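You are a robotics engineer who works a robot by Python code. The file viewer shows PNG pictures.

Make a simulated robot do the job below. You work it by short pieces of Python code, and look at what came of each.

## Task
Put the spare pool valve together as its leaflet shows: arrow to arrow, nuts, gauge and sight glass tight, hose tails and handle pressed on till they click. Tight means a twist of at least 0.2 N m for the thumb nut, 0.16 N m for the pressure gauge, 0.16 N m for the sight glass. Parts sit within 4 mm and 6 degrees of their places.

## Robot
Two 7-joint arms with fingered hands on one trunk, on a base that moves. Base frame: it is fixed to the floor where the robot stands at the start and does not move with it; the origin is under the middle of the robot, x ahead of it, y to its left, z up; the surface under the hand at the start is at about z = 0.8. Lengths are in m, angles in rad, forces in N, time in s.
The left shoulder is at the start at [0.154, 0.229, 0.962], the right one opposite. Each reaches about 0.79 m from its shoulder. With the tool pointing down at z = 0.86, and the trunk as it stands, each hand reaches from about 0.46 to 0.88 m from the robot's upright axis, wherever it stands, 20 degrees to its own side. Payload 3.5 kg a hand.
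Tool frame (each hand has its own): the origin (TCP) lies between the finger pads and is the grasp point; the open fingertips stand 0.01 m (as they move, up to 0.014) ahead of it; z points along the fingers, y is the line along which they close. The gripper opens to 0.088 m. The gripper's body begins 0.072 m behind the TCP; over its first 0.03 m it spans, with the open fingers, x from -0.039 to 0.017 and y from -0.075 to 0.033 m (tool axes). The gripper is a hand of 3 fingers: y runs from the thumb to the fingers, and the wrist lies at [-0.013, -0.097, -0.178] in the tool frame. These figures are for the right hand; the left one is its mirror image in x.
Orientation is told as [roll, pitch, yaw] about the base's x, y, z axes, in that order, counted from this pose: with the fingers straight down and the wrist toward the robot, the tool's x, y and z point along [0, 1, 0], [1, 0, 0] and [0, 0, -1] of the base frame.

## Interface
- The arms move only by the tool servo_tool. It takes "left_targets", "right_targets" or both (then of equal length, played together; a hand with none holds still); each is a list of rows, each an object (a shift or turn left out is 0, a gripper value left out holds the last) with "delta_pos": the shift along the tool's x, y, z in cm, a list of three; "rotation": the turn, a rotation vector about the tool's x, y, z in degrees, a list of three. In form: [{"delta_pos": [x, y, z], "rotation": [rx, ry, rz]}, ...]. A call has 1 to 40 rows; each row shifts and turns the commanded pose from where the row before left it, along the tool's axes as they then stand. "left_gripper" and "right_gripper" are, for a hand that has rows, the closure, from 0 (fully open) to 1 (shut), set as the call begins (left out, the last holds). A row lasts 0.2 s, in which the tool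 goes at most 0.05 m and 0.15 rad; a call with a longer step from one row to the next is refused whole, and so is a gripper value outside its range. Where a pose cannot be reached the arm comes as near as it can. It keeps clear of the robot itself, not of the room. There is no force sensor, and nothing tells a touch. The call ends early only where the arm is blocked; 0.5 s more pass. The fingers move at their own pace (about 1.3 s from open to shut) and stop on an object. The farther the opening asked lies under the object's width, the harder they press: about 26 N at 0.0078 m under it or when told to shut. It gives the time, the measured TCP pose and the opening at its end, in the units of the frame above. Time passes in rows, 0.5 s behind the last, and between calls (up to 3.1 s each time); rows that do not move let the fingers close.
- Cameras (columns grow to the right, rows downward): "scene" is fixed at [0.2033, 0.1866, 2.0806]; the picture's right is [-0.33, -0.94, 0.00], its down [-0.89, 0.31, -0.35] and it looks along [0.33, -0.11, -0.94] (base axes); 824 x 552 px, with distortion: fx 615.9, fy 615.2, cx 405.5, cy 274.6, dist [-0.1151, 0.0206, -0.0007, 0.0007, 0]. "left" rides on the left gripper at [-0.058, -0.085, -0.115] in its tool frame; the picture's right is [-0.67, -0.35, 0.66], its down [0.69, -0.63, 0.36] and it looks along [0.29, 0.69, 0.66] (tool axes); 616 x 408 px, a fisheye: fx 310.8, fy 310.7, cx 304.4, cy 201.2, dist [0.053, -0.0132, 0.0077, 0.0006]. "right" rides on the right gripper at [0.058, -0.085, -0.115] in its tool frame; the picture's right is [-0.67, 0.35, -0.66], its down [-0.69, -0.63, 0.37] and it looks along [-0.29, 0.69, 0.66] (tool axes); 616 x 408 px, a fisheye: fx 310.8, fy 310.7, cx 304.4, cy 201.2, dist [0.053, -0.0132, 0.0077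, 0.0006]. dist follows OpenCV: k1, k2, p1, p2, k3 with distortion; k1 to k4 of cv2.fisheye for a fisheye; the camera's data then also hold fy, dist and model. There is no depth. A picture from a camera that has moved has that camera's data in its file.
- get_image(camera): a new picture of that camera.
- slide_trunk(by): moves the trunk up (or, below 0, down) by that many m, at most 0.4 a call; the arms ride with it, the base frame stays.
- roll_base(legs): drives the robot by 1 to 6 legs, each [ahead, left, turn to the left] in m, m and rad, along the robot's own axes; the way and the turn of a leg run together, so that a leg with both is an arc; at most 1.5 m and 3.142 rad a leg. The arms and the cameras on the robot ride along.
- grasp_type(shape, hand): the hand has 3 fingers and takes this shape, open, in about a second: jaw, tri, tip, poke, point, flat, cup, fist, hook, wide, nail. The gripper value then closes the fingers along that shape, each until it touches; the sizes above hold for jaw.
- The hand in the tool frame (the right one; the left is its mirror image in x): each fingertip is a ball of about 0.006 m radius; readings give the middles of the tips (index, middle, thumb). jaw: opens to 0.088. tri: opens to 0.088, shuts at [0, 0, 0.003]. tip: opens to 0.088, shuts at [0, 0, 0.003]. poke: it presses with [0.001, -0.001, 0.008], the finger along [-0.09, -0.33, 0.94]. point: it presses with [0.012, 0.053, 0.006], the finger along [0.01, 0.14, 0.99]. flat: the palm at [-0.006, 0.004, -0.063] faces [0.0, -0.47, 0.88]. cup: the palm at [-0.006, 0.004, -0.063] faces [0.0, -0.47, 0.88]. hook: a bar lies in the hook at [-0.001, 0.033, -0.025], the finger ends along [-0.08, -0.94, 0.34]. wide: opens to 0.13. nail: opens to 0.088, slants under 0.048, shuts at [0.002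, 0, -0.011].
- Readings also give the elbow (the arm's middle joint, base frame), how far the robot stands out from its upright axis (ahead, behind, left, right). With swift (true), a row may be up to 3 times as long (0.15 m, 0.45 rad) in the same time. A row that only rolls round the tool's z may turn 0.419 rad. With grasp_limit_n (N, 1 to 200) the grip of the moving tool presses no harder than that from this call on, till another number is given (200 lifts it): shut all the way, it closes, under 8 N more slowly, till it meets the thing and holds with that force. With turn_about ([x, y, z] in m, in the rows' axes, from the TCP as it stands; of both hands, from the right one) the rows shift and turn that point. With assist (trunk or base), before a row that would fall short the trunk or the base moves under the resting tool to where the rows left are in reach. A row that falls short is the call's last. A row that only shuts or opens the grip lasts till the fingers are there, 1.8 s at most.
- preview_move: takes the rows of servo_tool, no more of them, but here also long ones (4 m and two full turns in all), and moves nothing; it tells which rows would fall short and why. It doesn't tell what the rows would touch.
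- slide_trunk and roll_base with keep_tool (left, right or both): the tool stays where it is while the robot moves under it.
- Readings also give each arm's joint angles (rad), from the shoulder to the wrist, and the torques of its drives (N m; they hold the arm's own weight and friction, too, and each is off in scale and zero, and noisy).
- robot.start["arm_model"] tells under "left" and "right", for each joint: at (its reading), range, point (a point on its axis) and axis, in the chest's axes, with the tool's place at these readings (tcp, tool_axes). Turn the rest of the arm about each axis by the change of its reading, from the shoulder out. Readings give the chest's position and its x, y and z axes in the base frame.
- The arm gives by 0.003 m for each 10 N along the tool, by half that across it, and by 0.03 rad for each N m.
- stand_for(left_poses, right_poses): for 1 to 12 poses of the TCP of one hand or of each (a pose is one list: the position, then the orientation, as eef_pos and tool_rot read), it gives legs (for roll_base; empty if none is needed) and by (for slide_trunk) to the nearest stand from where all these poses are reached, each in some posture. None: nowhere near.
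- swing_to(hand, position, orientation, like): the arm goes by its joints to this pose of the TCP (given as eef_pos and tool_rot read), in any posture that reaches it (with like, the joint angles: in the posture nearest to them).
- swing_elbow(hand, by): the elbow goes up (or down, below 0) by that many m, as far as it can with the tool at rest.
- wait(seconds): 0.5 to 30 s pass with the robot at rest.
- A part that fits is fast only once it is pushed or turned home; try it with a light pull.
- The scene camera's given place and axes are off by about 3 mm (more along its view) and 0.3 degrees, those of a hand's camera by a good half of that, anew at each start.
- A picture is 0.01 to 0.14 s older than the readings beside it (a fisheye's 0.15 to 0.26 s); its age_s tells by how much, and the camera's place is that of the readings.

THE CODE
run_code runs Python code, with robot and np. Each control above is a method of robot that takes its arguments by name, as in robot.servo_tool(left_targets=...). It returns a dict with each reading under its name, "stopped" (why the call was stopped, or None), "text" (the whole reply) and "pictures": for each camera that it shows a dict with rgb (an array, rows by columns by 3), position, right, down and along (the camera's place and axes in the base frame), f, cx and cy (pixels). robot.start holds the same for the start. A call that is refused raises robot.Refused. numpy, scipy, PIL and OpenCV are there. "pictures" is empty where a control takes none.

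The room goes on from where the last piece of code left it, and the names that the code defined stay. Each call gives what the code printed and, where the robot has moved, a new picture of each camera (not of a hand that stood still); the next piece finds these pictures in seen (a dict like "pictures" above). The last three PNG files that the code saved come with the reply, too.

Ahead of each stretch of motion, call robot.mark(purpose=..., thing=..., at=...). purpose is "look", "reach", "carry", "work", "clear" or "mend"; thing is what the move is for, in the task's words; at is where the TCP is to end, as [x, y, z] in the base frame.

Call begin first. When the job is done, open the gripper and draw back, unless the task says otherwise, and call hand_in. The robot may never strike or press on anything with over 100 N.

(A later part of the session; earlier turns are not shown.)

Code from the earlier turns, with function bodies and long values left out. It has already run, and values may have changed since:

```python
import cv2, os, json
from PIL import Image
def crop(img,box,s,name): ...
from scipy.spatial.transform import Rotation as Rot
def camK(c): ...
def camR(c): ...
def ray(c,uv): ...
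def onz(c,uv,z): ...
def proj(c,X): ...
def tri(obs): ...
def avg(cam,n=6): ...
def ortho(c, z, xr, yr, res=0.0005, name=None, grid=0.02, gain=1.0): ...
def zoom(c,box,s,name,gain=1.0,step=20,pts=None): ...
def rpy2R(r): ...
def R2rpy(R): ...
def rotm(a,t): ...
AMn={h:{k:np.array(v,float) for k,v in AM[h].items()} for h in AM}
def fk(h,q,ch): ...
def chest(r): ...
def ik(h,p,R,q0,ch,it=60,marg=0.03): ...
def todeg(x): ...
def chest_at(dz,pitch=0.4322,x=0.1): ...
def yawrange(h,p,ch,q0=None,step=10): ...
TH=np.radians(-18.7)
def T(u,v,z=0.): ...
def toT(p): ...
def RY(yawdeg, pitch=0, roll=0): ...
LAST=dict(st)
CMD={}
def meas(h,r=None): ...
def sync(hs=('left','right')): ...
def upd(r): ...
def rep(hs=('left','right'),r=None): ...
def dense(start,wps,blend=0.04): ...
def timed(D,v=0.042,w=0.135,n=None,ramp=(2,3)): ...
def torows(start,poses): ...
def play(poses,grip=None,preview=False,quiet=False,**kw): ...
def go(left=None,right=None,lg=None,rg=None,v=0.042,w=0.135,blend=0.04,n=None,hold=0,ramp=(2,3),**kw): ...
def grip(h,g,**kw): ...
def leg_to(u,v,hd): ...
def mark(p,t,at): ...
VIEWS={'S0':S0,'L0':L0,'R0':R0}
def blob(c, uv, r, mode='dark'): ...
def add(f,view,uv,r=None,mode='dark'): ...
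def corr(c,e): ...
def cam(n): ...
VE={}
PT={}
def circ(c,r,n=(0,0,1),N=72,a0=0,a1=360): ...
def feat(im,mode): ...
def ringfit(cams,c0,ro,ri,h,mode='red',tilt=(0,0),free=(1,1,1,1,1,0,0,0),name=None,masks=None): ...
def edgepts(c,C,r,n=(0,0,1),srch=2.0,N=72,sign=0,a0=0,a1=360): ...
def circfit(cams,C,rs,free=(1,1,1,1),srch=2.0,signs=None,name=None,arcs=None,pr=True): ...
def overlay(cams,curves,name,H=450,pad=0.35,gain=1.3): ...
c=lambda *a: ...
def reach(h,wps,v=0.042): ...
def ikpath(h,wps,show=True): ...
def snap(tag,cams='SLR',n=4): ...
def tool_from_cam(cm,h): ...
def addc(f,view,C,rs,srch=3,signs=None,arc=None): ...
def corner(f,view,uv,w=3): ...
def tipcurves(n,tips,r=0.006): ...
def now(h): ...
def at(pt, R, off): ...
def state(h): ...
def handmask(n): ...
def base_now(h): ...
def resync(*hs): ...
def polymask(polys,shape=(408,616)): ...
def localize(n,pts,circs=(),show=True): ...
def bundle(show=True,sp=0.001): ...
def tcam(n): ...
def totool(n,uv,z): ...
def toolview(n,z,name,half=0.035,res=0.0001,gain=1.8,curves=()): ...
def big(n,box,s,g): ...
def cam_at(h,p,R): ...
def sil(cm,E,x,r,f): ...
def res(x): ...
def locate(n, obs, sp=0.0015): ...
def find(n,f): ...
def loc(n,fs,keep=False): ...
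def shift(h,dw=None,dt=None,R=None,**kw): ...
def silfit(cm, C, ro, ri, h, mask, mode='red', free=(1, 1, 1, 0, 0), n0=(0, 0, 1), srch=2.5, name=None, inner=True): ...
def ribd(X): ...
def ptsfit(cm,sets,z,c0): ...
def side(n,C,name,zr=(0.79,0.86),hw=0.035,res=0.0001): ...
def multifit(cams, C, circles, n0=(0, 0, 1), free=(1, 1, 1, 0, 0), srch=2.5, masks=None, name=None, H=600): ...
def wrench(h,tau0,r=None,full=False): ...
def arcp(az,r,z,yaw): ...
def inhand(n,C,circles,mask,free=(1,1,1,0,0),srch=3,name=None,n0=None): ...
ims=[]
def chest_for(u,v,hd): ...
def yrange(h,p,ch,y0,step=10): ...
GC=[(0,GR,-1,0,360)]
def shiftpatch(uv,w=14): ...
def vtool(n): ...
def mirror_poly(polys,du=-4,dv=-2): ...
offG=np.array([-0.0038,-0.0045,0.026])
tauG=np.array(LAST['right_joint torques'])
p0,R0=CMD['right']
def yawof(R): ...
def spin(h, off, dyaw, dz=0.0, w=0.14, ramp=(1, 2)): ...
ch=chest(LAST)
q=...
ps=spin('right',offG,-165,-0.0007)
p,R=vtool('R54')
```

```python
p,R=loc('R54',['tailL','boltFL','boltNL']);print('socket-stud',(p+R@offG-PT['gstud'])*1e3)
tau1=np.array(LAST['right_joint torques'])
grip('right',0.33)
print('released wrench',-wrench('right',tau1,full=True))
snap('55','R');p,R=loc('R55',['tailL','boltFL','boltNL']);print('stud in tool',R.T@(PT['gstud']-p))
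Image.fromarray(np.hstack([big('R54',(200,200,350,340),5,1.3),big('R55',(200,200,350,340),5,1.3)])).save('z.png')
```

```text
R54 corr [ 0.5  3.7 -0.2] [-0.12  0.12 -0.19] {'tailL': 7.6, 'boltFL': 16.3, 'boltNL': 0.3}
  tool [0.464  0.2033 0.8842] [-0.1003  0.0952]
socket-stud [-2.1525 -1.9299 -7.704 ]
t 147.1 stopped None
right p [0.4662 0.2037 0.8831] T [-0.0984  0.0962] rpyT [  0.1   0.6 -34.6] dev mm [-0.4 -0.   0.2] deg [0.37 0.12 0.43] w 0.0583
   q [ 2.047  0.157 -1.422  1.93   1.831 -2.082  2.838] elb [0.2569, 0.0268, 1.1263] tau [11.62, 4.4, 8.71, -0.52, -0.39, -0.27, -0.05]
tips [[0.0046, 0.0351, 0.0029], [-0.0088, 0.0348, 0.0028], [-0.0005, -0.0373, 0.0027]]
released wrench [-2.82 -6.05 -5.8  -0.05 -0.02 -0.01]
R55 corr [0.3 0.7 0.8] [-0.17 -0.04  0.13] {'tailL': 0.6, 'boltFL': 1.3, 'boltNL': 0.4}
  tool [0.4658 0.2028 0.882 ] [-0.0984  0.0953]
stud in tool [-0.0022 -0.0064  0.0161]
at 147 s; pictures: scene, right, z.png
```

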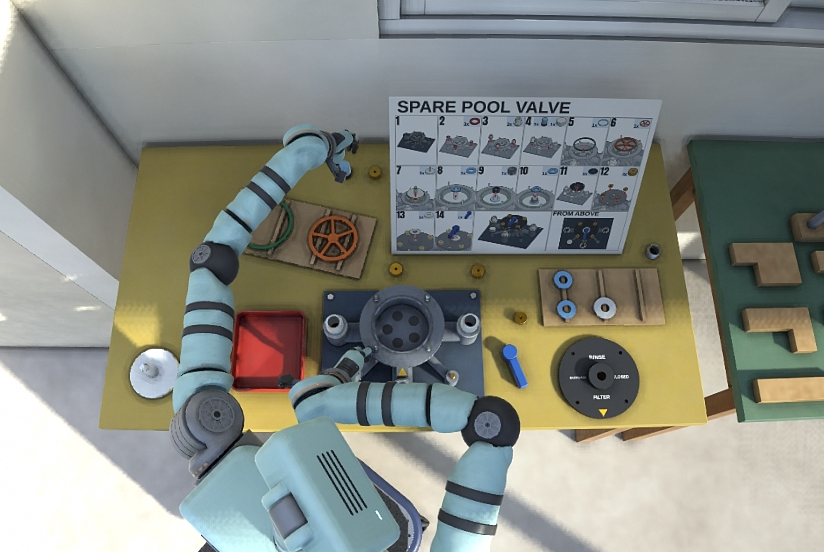

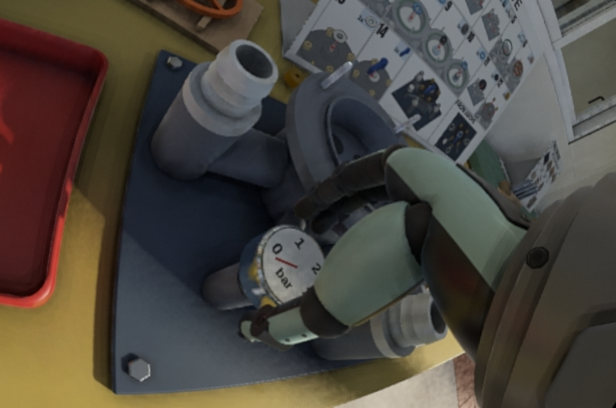

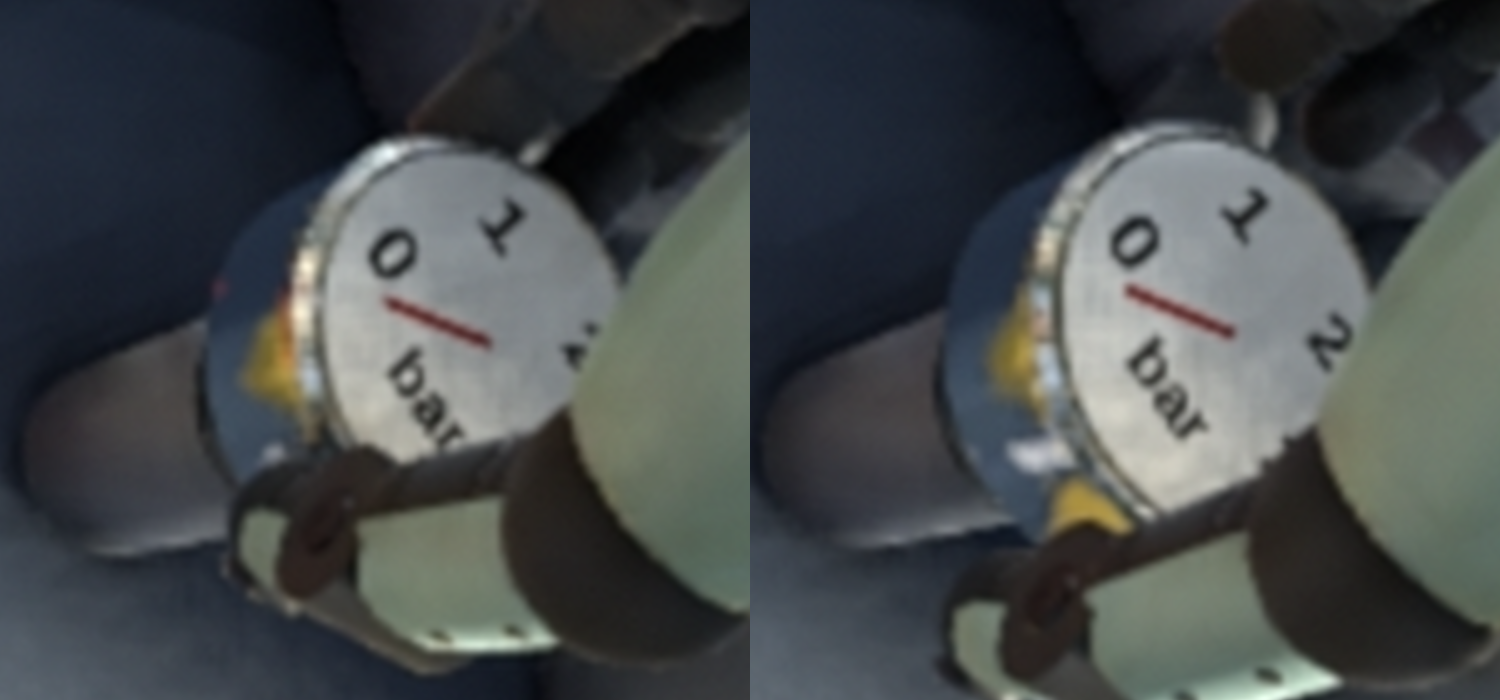

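```python
mG3=np.zeros((408,616),np.uint8);cv2.fillPoly(mG3,[np.array([[230,200],[340,200],[322,250],[312,280],[278,301],[230,301]])],1)
a,nn=inhand('R55',[-0.003,-0.005,-0.007],GC,mG3,name='o.png')
p,R=vtool('R55');print('dial world',p+R@a,PT['gstud'])
cm=cam('R55');uvd=proj(cm,p+R@a)
# height where the ray through the dial centre passes the stud axis
zs=np.linspace(0.87,0.90,301);d=[np.linalg.norm(proj(cm,np.r_[PT['gstud'][:2],z])-uvd) for z in zs];print(zs[np.argmin(d)],min(d))
```

```text
fit [0.461  0.2096 0.8934] [ 0.005 -0.011  1.   ] med 0.19 41
  in hand [ 0.0002 -0.0085 -0.0112] [ 0. -0. -1.]
dial world [0.461  0.2096 0.8934] [0.4602 0.2068 0.866 ]
0.8903 1.7086535085907644
at 147 s; pictures: o.png
```

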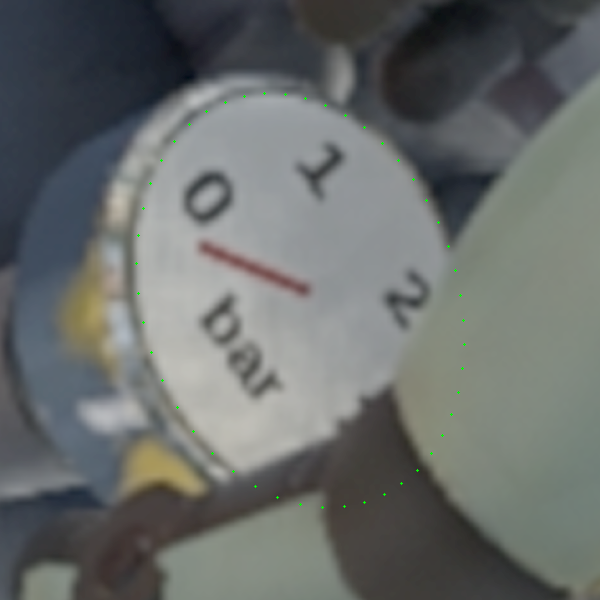

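```python
def back_poses(h,y1,p1,pmid=None,w=0.26):
    # open-handed return about the tool's z: shifts only in the slow first and last rows
    p0,R0=CMD[h];y0=yawof(R0);y0+=360*round((YW[h]-y0)/360);D=np.radians(y1-y0);sg=np.sign(D)
    a=[0.06,0.14];b=[0.14,0.09,0.04];rest=abs(D)-sum(a)-sum(b);m=max(1,int(np.ceil(rest/w)))
    st=np.cumsum(a+[rest/m]*m+b)*sg;pm=np.array(pmid) if pmid is not None else (p0+p1)/2
    P=[p0+(pm-p0)*0.5,pm]+[pm]*m+[pm+(p1-pm)*f for f in(0.5,0.85,1)]
    YW[h]=y1
    return [(p,RY(y0+np.degrees(s))) for p,s in zip(P,st)]
def stroke_poses(h,y1,A0,A1,off,w=0.14,ramp=(1,2)):
    # turn about the axis (commanded axis point goes from A0 to A1), off = axis point in the tool frame
    y0=YW[h];C=abs(np.radians(y1-y0))/w
    def prof(n):
        i=np.arange(n);return np.minimum(1,np.minimum((i+1)/(ramp[0]+1),(n-i)/(ramp[1]+1)))
    m=1
    while prof(m).sum()<C-1e-6:m+=1
    s=np.cumsum(prof(m));s/=s[-1];YW[h]=y1
    return [(at(np.array(A0)+(np.array(A1)-A0)*f,RY(y0+(y1-y0)*f),off),RY(y0+(y1-y0)*f)) for f in s]
YW={'right':-35.,'left':-30.}
og=np.array([-0.0015,0,0]);Ahi=np.array([0.4606,0.2046,0.882]);Alo=np.array([0.4606,0.2077,0.882])
mark('work','pressure gauge',Ahi)
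ps=back_poses('right',130,at(Ahi,RY(130),og),(Ahi+Alo)/2)
play({'right':ps+[ps[-1]]})
snap('56','R');p,R=loc('R56',['tailF','arrow','boltNL']);print('stud in tool',R.T@(PT['gstud']-p))
```

```text
t 150.4 stopped None
right p [0.4594 0.2042 0.8826] T [-0.105   0.0945] rpyT [  0.2  -0.3 130.3] dev mm [0.2 0.1 0.6] deg [0.18 0.32 0.26] w 0.0582
   q [ 1.646  0.112 -1.038  1.358  2.627 -2.059 -0.656] elb [0.2429, 0.0129, 1.0143] tau [14.68, 2.51, 8.01, 1.18, 0.18, 0.23, 0.02]
R56 corr [-2.8  0.4  2.3] [-0.02  0.19  0.01] {'tailF': 0.4, 'arrow': 11.1, 'boltNL': 6.3}
  tool [0.4587 0.2041 0.88  ] [-0.1056  0.0942]
stud in tool [-0.0024  0.0019  0.014 ]
at 150 s; pictures: scene, right
```

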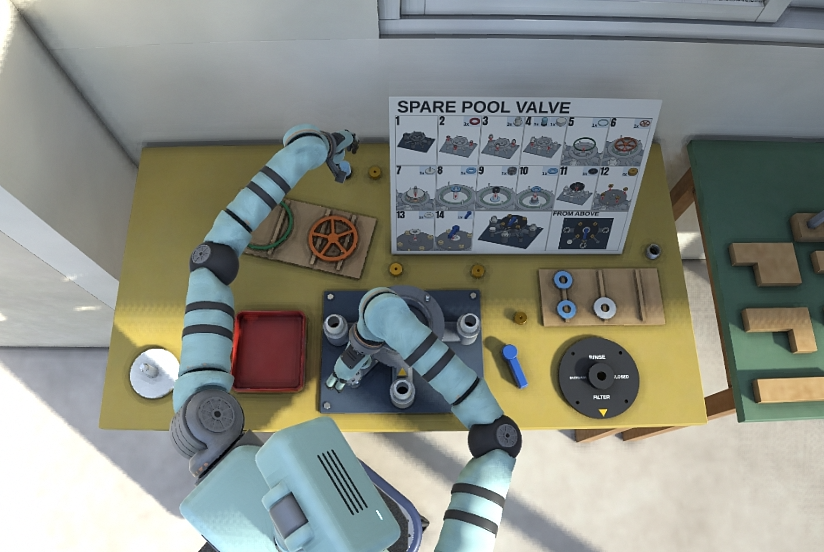

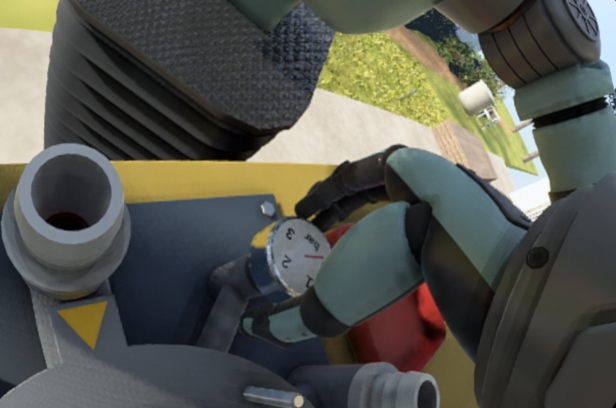

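```python
VE.pop('R56');cm=cam('R56');print({k:v for k,v in VIEWS['R56'].items() if k!='rgb'})
pts=np.vstack([circ(PT['tailF'],0.0117,np.array([0,0,1.]),36),PT['arrow'],PT['boltNL'],circ(PT['tailL'],0.0117,np.array([0,0,1.]),36),circ(np.r_[PT['gstud'][:2],0.890],0.0195,np.array([0,0,1.]),36)])
zoom(cm,(0,120,460,408),3,'z.png',1.2,pts=proj(cm,pts))
print(vtool('R56'),meas('right'))
snap('57','R');print(np.abs(VIEWS['R57']['rgb'].astype(float)-VIEWS['R56']['rgb']).mean(),np.abs(seen['right']['rgb'].astype(float)-VIEWS['R56']['rgb']).mean())
```

```text
{'position': array([0.4367, 0.1024, 0.9983]), 'right': array([0.5006, 0.5663, 0.6548]), 'down': array([ 0.8656, -0.3341, -0.3729]), 'along': array([ 0.0075,  0.7535, -0.6575]), 'f': 310.8, 'cx': 304.4, 'cy': 201.2, 'fy': 310.7, 'dist': array([ 0.053 , -0.0132,  0.0077,  0.0006]), 'model': 'fisheye', 'age_s': 0.255}
(array([0.4594, 0.2039, 0.8831]), array([[-0.9313, -0.3642, -0.0062],
       [-0.3642,  0.9313,  0.0026],
       [ 0.0048,  0.0047, -1.    ]])) (array([0.4594, 0.2042, 0.8826]), array([[-0.9301, -0.3674, -0.0056],
       [-0.3674,  0.9301,  0.0032],
       [ 0.004 ,  0.005 , -1.    ]]))
0.4337412995501231 6.322810563619387
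at 150 s; pictures: z.png
```

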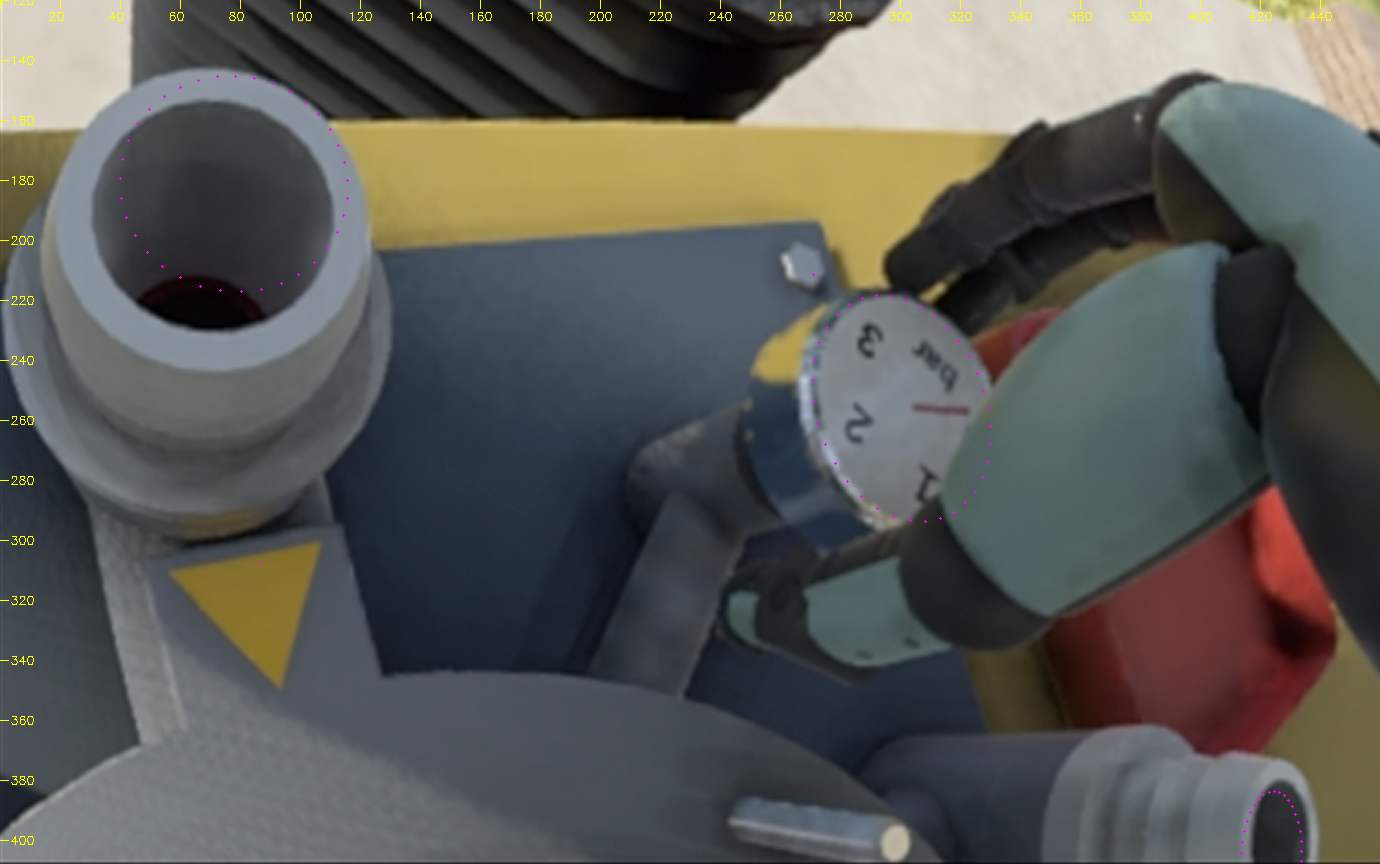

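```python
upd(robot.wait(seconds=0.5));rep(['right'])
snap('57','R');p,R=loc('R57',['tailF','arrow','boltNL']);print('stud in tool',R.T@(PT['gstud']-p))
print(np.abs(VIEWS['R57']['rgb'].astype(float)-VIEWS['R56']['rgb']).mean())
```

```text
t 150.9 stopped None
right p [0.4592 0.2039 0.8825] T [-0.105   0.0942] rpyT [  0.2  -0.2 130.1] dev mm [-0.  -0.2  0.5] deg [0.08 0.28 0.14] w 0.0582
   q [ 1.646  0.112 -1.038  1.36   2.625 -2.058 -0.654] elb [0.2415, 0.0142, 1.0118] tau [14.23, 2.83, 8.39, 0.99, 0.2, 0.2, 0.0]
R57 corr [ 0.3 -0.7  1.9] [-0.1   0.02 -0.04] {'tailF': 0.4, 'arrow': 1.4, 'boltNL': 0.5}
  tool [0.4591 0.2053 0.8823] [-0.1056  0.0955]
stud in tool [-0.0016  0.001   0.0162]
10.761292016806722
at 151 s; pictures: scene
```

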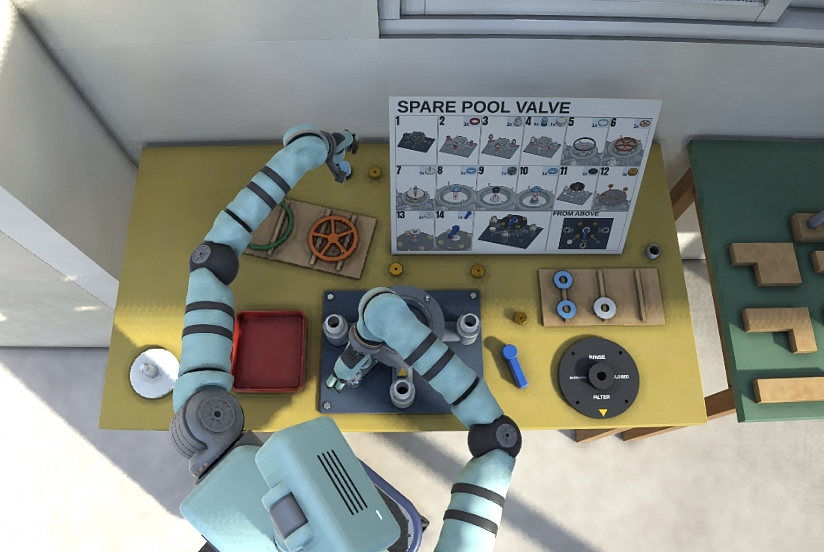

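```python
Ahi=np.array([0.4606,0.2052,0.882])
grip('right',1,grasp_limit_n=12)
snap('58','R')
ps=stroke_poses('right',-35,Ahi,Alo+[0,0,-0.001],og)
play({'right':ps})
snap('59','R')
Image.fromarray(np.hstack([big('R58',(200,190,350,330),5,1.2),big('R59',(200,190,350,330),5,1.3)])).save('z.png')
```

```text
t 152.4 stopped None
right p [0.459  0.2043 0.8825] T [-0.1054  0.0945] rpyT [  0.2  -0.1 130. ] dev mm [-0.2  0.2  0.5] deg [ 0.02  0.26 -0.03] w 0.0379
   q [ 1.644  0.113 -1.038  1.36   2.625 -2.058 -0.654] elb [0.2415, 0.0142, 1.0118] tau [14.07, 2.9, 8.62, 1.06, 0.15, 0.2, -0.11]
tips [[0.0044, 0.0246, 0.0037], [-0.009, 0.0256, 0.0028], [-0.0005, -0.0236, 0.0026]]
t 157.5 stopped None
right p [0.4633 0.2082 0.8835] T [-0.1025  0.0996] rpyT [  0.2   0.  -35.2] dev mm [ 1.5 -0.4  2.5] deg [ 0.1  -0.14 -0.22] w 0.0358
   q [ 2.077  0.152 -1.435  1.946  1.841 -2.072  2.875] elb [0.2588, 0.0313, 1.1317] tau [10.53, 5.82, 5.66, -0.1, 0.37, -0.66, -0.24]
at 158 s; pictures: scene, right, z.png
```

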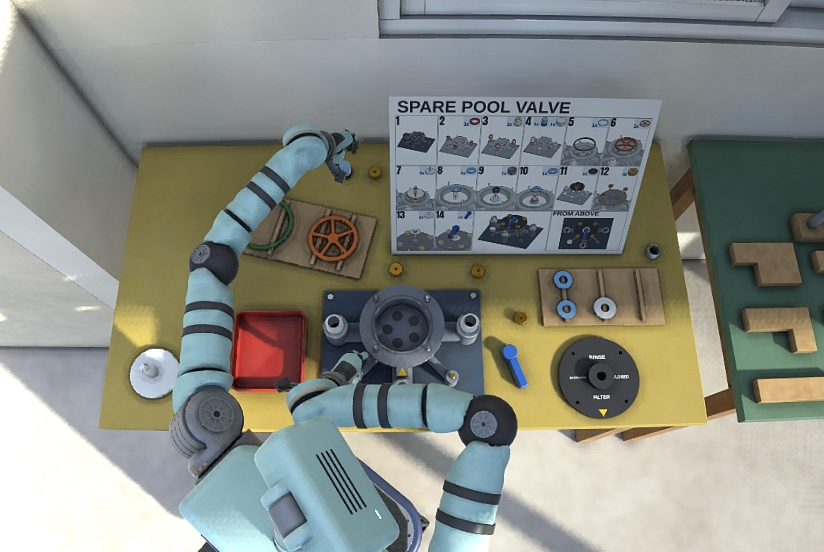

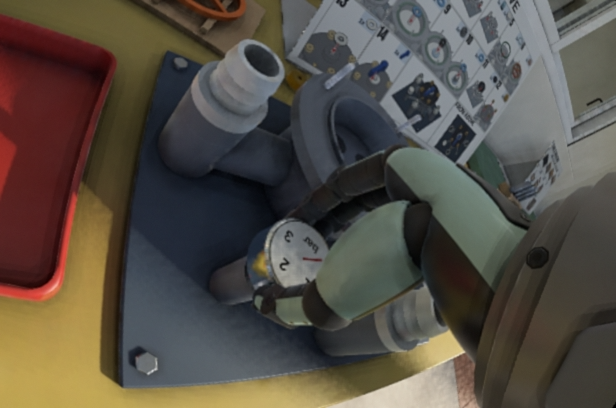

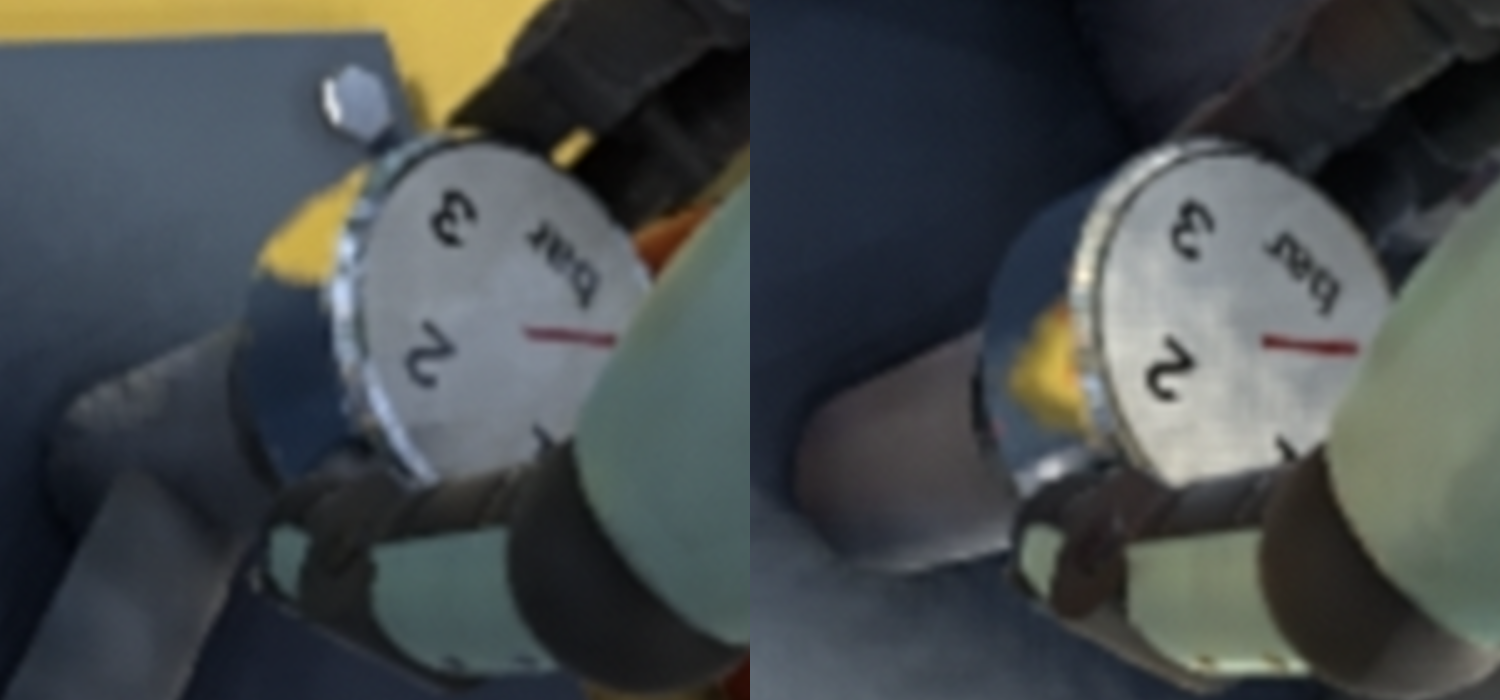

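```python
tau1=np.array(LAST['right_joint torques'])
grip('right',0.33)
print('released wrench',-wrench('right',tau1,full=True))
ps=back_poses('right',130,at(Ahi+[0,0,-0.001],RY(130),og),(Ahi+Alo)/2+[0,0,-0.001])
play({'right':ps});upd(robot.wait(seconds=0.5))
snap('60','R');p,R=loc('R60',['tailF','arrow','boltNL']);print('stud in tool',R.T@(PT['gstud']-p))
def dialz(n):
    cm=cam(n);a,nn=multifit([cm],np.r_[PT['gstud'][:2],0.8895],GC,free=(1,1,0,0,0),masks=[mG3],srch=3);uvd=proj(cm,a)
    zs=np.linspace(0.87,0.90,301);d=[np.linalg.norm(proj(cm,np.r_[PT['gstud'][:2],z])-uvd) for z in zs];print(n,zs[np.argmin(d)],min(d))
for n_ in['R55','R57','R60']:dialz(n_)
Image.fromarray(np.hstack([big('R57',(200,190,350,330),5,1.2),big('R60',(200,190,350,330),5,1.2)])).save('z.png')
```

```text
t 158.9 stopped None
right p [0.4632 0.2076 0.8823] T [-0.1024  0.099 ] rpyT [  0.1   0.4 -35. ] dev mm [ 1.4 -1.   1.3] deg [0.36 0.19 0.01] w 0.0595
   q [ 2.077  0.15  -1.435  1.944  1.843 -2.07   2.869] elb [0.2652, 0.0345, 1.1323] tau [11.18, 5.13, 8.77, -0.52, -0.42, -0.33, -0.06]
tips [[0.0053, 0.0362, 0.0033], [-0.009, 0.0353, 0.0028], [-0.0006, -0.0362, 0.0032]]
released wrench [-4.02 -4.48 -3.86 -0.05 -0.03 -0.01]
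t 162.5 stopped None
right p [0.4574 0.2046 0.883 ] T [-0.107   0.0943] rpyT [  0.1  -0.1 130.4] dev mm [-1.8 -0.1  2. ] deg [0.01 0.13 0.43] w 0.0596
   q [ 1.655  0.115 -1.051  1.363  2.627 -2.04  -0.67 ] elb [0.2422, 0.0135, 1.0148] tau [13.88, 2.99, 8.73, 1.29, 0.21, 0.27, -0.03]
R60 corr [ 0.6 -1.5  2.6] [-0.16  0.08  0.04] {'tailF': 0.1, 'arrow': 0.2, 'boltNL': 0.9}
  tool [0.4592 0.2073 0.8817] [-0.1061  0.0974]
stud in tool [-0.0007 -0.0008  0.0157]
fit [0.4616 0.2067 0.8895] [0. 0. 1.] med 0.12 37
R55 0.8896000000000001 2.9192220120695183
fit [0.4609 0.2065 0.8895] [0. 0. 1.] med 0.18 18
R57 0.8894 1.70850273457714
fit [0.4608 0.2077 0.8895] [0. 0. 1.] med 0.17 28
R60 0.8905000000000001 0.8440597810676688
at 163 s; pictures: scene, right, z.png
```

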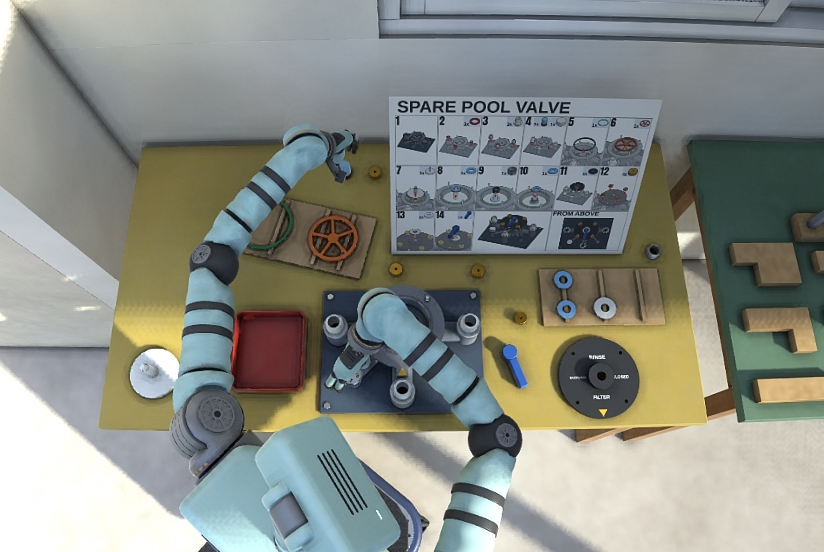

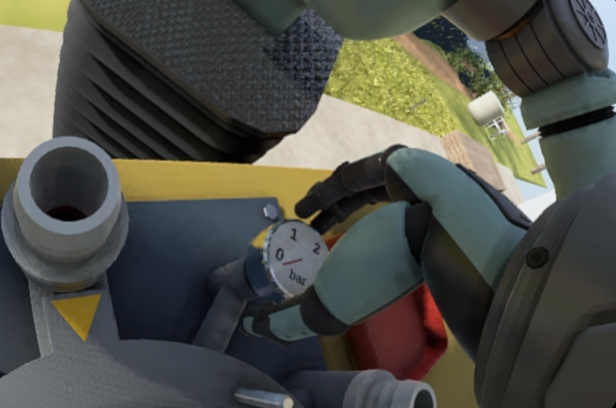

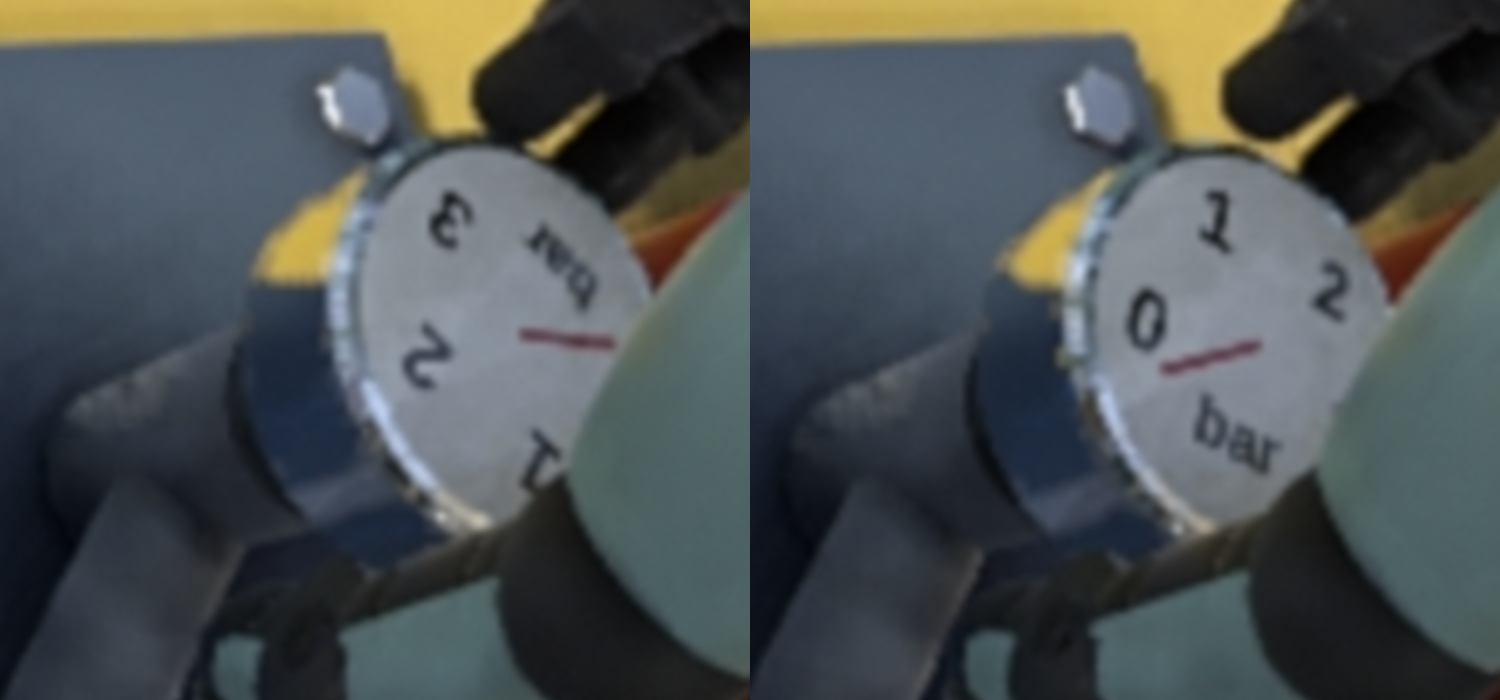

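```python
def relz(n,show=False):
    cm=cam(n)
    a,_=multifit([cm],np.r_[PT['gstud'][:2],0.8895],[(0,0.0195,-1,0,360)],free=(1,1,0,0,0),masks=[mG3],srch=3)
    dv=np.array(cm['position'])-a;az=np.degrees(np.arctan2(dv[1],dv[0]));u=dv[:2]/np.linalg.norm(dv[:2])
    # mean radial profile across the boss's near edge and the drum's near lower edge, in the plane z=0.855
    rs=np.arange(0.004,0.022,0.0001);an=np.radians(az+np.linspace(-25,25,21))
    P=np.array([[a[0]+r*np.cos(t),a[1]+r*np.sin(t),0.855] for r in rs for t in an]);uv=proj(cm,P).reshape(len(rs),len(an),2).astype('f')
    pr=cv2.remap(cm['rgb'].astype('f'),uv[...,0],uv[...,1],cv2.INTER_CUBIC).mean(1)
    return rs,pr
import matplotlib
except_=None
ims=[]
for n_ in ['R50','R51','R52','R53','R57','R58','R60']:
    rs,pr=relz(n_);ims.append(np.repeat(np.clip(pr*2.2,0,255)[None],14,0))
    g=pr.mean(1);d=np.gradient(g);br=pr[:,2]-pr[:,0];db=np.gradient(br)
    print(n_,'boss edge',rs[60:][np.argmax(d[60:])],'drum edge',rs[np.argmin(db)])
Image.fromarray(np.vstack(ims).astype(np.uint8)).resize((1080,588),Image.NEAREST).save('z.png')
```

```text
Traceback (most recent call last):
  File "code115", line 10, in <module>
    import matplotlib
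ModuleNotFoundError: No module named 'matplotlib'
at 163 s; pictures: none, as the robot has not moved
```

```python
ims=[]
for n_ in ['R50','R51','R52','R53','R57','R58','R60']:
    rs,pr=relz(n_);ims.append(np.repeat(np.clip(pr*2.2,0,255)[None],14,0))
    g=pr.mean(1);d=np.gradient(g);br=pr[:,2]-pr[:,0];db=np.gradient(br)
    print(n_,'boss edge',rs[60:][np.argmax(d[60:])],'drum edge',rs[np.argmin(db)])
Image.fromarray(np.vstack(ims).astype(np.uint8)).resize((1080,588),Image.NEAREST).save('z.png')
```

```text
fit [0.4591 0.2056 0.8895] [0. 0. 1.] med 0.16 7
R50 boss edge 0.011000000000000018 drum edge 0.017400000000000033
fit [0.4602 0.2064 0.8895] [0. 0. 1.] med 0.35 14
R51 boss edge 0.01180000000000002 drum edge 0.00770000000000001
fit [0.4595 0.2064 0.8895] [0. 0. 1.] med 0.48 19
R52 boss edge 0.011300000000000018 drum edge 0.00800000000000001
fit [0.4609 0.209  0.8895] [0. 0. 1.] med 0.23 25
R53 boss edge 0.014800000000000028 drum edge 0.012200000000000022
fit [0.461  0.2065 0.8895] [0. 0. 1.] med 0.21 17
R57 boss edge 0.01210000000000002 drum edge 0.008900000000000012
fit [0.4611 0.2078 0.8895] [0. 0. 1.] med 0.3 32
R58 boss edge 0.013900000000000027 drum edge 0.010700000000000019
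fit [0.4608 0.2077 0.8895] [0. 0. 1.] med 0.18 27
R60 boss edge 0.013000000000000024 drum edge 0.011000000000000018
at 163 s; pictures: z.png
```

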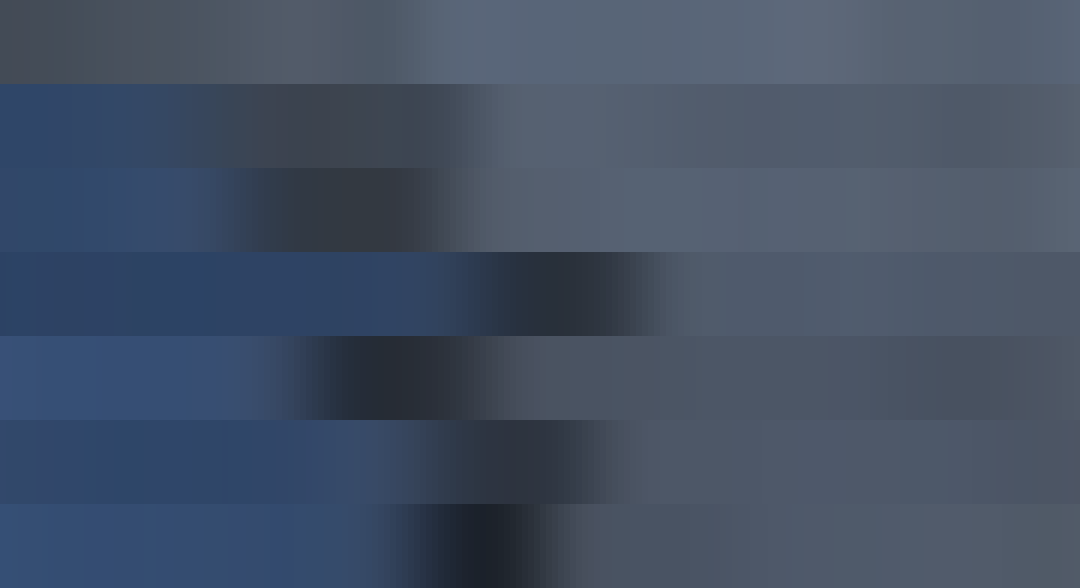

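```python
grip('right',1,grasp_limit_n=12)
snap('61','R')
ps=stroke_poses('right',-35,Ahi+[0,0,-0.001],Alo+[0,0,-0.0015],og)
play({'right':ps})
snap('62','R')
Image.fromarray(np.hstack([big('R61',(200,190,350,330),5,1.2),big('R62',(200,190,350,330),5,1.3)])).save('z.png')
```

```text
t 164.5 stopped None
right p [0.4573 0.2047 0.8829] T [-0.1071  0.0943] rpyT [  0.1   0.  130.3] dev mm [-1.9  0.   1.9] deg [-0.04  0.11  0.31] w 0.0365
   q [ 1.655  0.117 -1.051  1.363  2.625 -2.04  -0.668] elb [0.2422, 0.0135, 1.0148] tau [14.21, 3.18, 8.67, 0.92, 0.16, 0.14, -0.06]
tips [[0.0049, 0.024, 0.0029], [-0.01, 0.0252, 0.0034], [0.0001, -0.0246, 0.0021]]
t 169.6 stopped None
right p [0.4639 0.207  0.884 ] T [-0.1016  0.0986] rpyT [  0.5  -0.1 -34.6] dev mm [ 2.1 -1.6  3.5] deg [ 0.18 -0.44  0.36] w 0.0348
   q [ 2.082  0.155 -1.445  1.951  1.826 -2.053  2.866] elb [0.2622, 0.0335, 1.1362] tau [12.05, 5.2, 8.2, -0.14, -0.05, -0.5, -0.09]
at 170 s; pictures: scene, right, z.png
```

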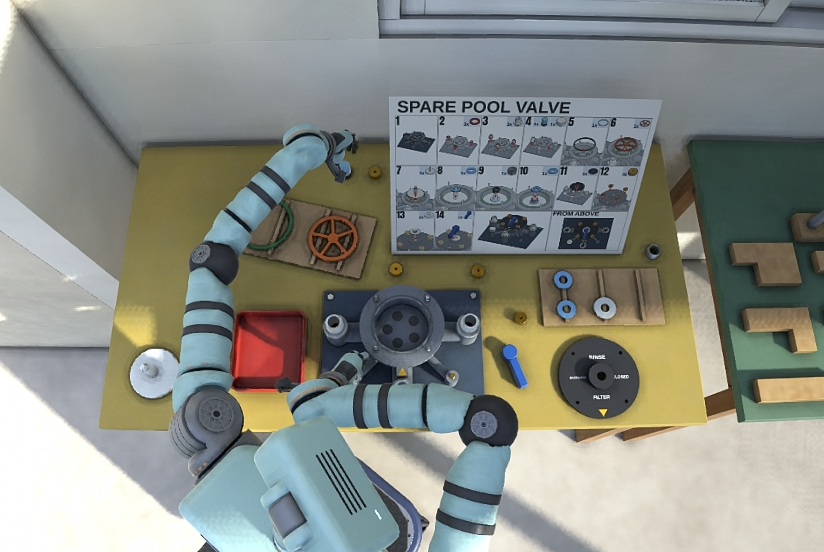

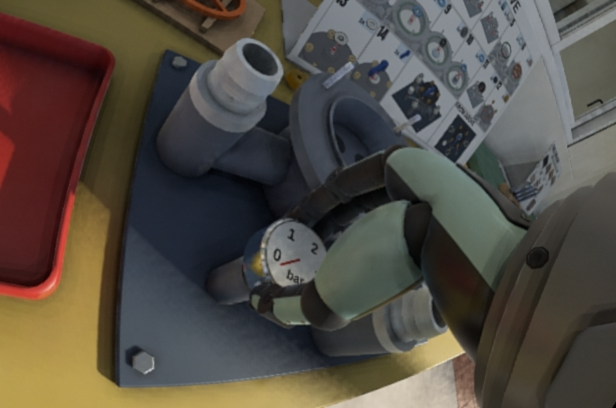

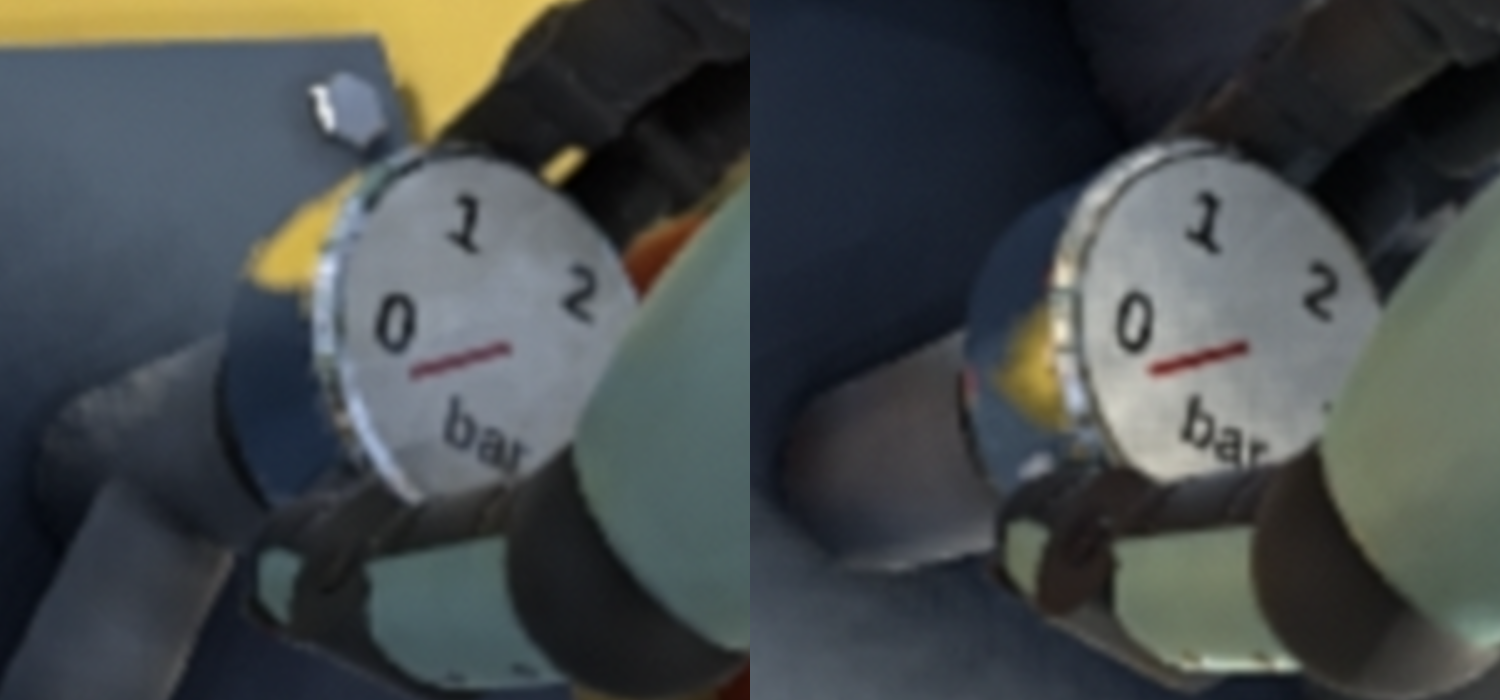

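```python
tau1=np.array(LAST['right_joint torques'])
grip('right',0.33)
print('released wrench',-wrench('right',tau1,full=True))
ps=back_poses('right',130,at(Ahi+[0,0,-0.002],RY(130),og),(Ahi+Alo)/2+[0,0,-0.002])
play({'right':ps});upd(robot.wait(seconds=0.5))
snap('63','R');p,R=loc('R63',['tailF','arrow','boltNL']);print('stud in tool',R.T@(PT['gstud']-p))
ims=[]
for n_ in ['R57','R60','R63']:
    rs,pr=relz(n_);ims.append(np.repeat(np.clip(pr*2.2,0,255)[None],14,0))
    g=pr.mean(1);d=np.gradient(g);br=pr[:,2]-pr[:,0];db=np.gradient(br)
    print(n_,'boss edge',rs[60:][np.argmax(d[60:])],'drum edge',rs[np.argmin(db)])
Image.fromarray(np.hstack([big(n_,(225,225,305,320),6,1.6) for n_ in ['R57','R60','R63']])).save('z.png')
```

```text
t 170.9 stopped None
right p [0.4614 0.2083 0.882 ] T [-0.1044  0.0991] rpyT [ -0.1   0.3 -34.8] dev mm [-0.4 -0.3  1.5] deg [0.2  0.22 0.24] w 0.0598
   q [ 2.082  0.154 -1.443  1.948  1.834 -2.051  2.859] elb [0.2593, 0.0345, 1.1375] tau [11.53, 5.06, 8.5, -0.61, -0.39, -0.33, -0.05]
tips [[0.0048, 0.0359, 0.0038], [-0.0091, 0.0359, 0.0027], [0.0012, -0.0365, 0.0027]]
released wrench [-2.96 -0.72  1.68 -0.03 -0.01 -0.05]
t 174.2 stopped None
right p [0.4584 0.2053 0.8839] T [-0.1063  0.0953] rpyT [  0.   -0.5 130.4] dev mm [-0.8  0.6  3.9] deg [0.43 0.17 0.37] w 0.0596
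   q [ 1.66   0.122 -1.059  1.365  2.634 -2.026 -0.682] elb [0.2449, 0.0109, 1.0152] tau [14.77, 2.57, 8.33, 1.25, 0.18, 0.25, 0.01]
R63 corr [-0.6 -0.8  2.2] [-0.12  0.05 -0.02] {'tailF': 0.4, 'arrow': 2.1, 'boltNL': 0.8}
  tool [0.4588 0.2073 0.8832] [-0.1065  0.0972]
stud in tool [-0.0011 -0.001   0.0172]
fit [0.461  0.2065 0.8895] [0. 0. 1.] med 0.21 17
R57 boss edge 0.01210000000000002 drum edge 0.008900000000000012
fit [0.4608 0.2077 0.8895] [0. 0. 1.] med 0.18 27
R60 boss edge 0.013000000000000024 drum edge 0.011000000000000018
fit [0.4608 0.2069 0.8895] [0. 0. 1.] med 0.2 27
R63 boss edge 0.012600000000000023 drum edge 0.010400000000000017
at 175 s; pictures: scene, right, z.png
```

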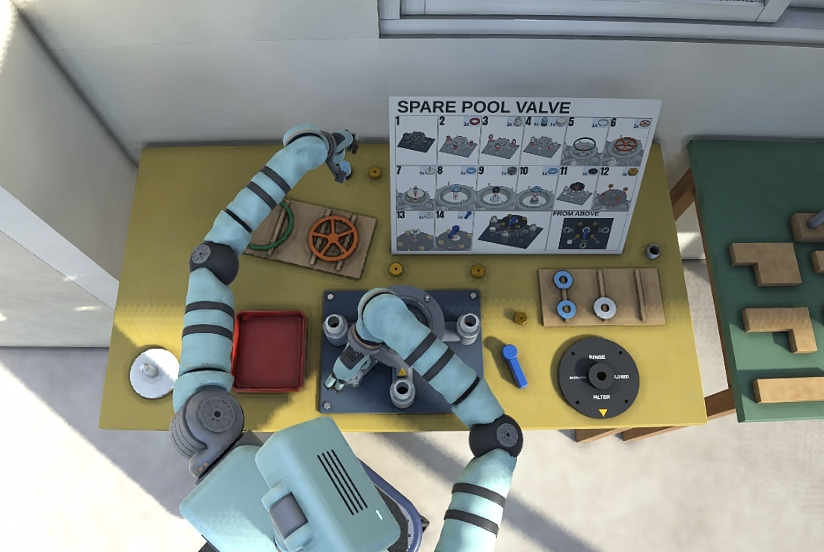

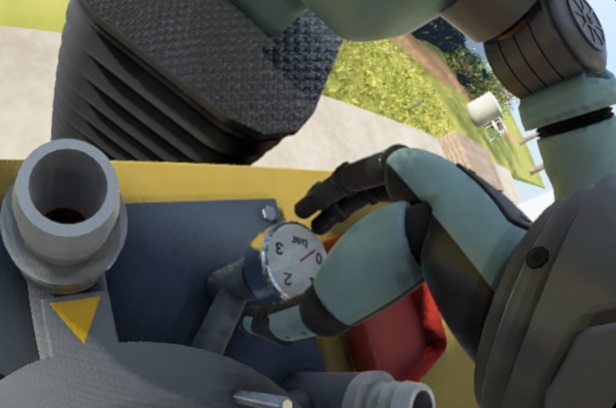

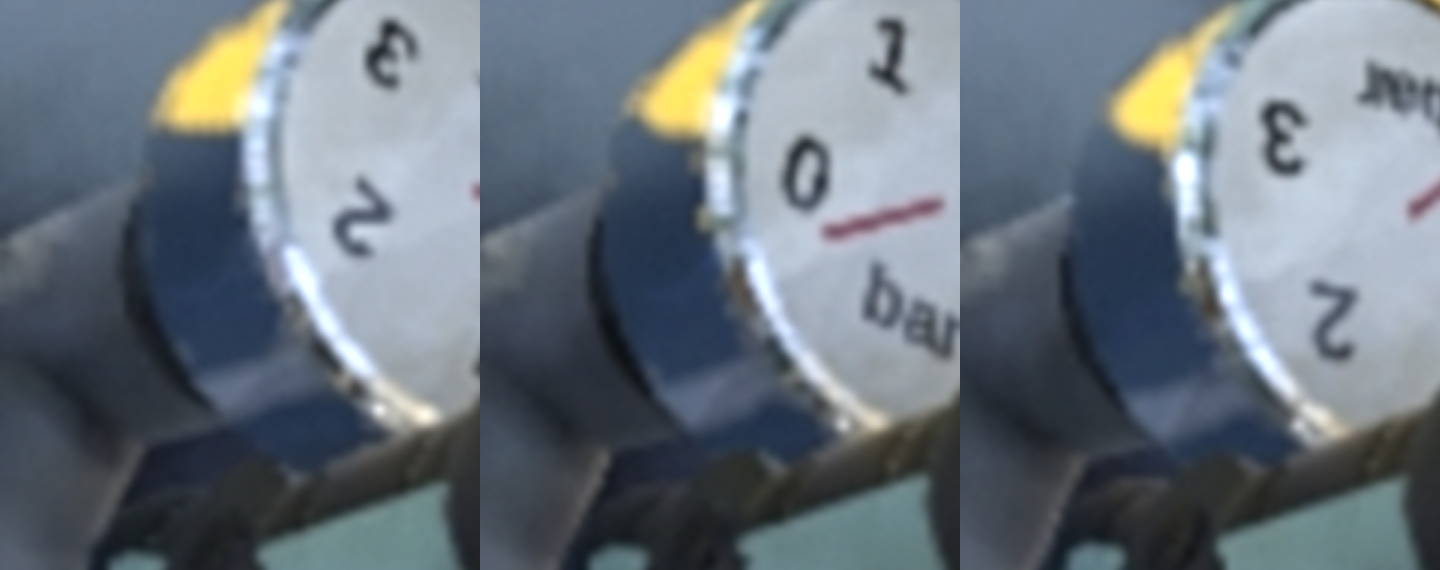

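```python
def needle(n):
    im=VIEWS[n]['rgb'].astype(float);p,R=vtool(n);cm=cam(n)
    C=p+R@np.array([-0.0015,0,-0.006]);m=np.zeros(im.shape[:2],np.uint8)
    cv2.fillPoly(m,[np.round(proj(cm,circ(C,0.0165,np.array([0,0,1.]),36))).astype(np.int32)],1)
    red=(im[...,0]-0.5*(im[...,1]+im[...,2]))/(im.mean(2)+10);w=np.clip(red-0.15,0,None)*m
    yy,xx=np.nonzero(w);P=np.array([onz(cm,[x_,y_],C[2]) for x_,y_ in zip(xx,yy)]).reshape(-1,3)[:,:2];ww=w[yy,xx]
    mu=np.average(P,0,ww);e=np.linalg.eigh(np.cov((P-mu).T,aweights=ww))[1][:,1];e*=np.sign(e@(mu-C[:2]))
    a=np.degrees(np.arctan2(e[1],e[0])-TH);return round(a,1),round((a-yawof(R))%360,1)
for n_ in['R53','R55','R57','R58','R59','R60','R61','R62','R63']:print(n_,needle(n_))
```

```text
R53 (np.float64(122.8), np.float64(352.9))
R55 (np.float64(75.0), np.float64(109.9))
R57 (np.float64(75.2), np.float64(305.3))
R58 (np.float64(75.3), np.float64(305.4))
R59 (np.float64(-32.8), np.float64(2.4))
R60 (np.float64(-88.9), np.float64(141.0))
R61 (np.float64(-88.5), np.float64(141.2))
R62 (np.float64(99.1), np.float64(133.9))
R63 (np.float64(106.2), np.float64(336.1))
at 175 s; pictures: none, as the robot has not moved
```

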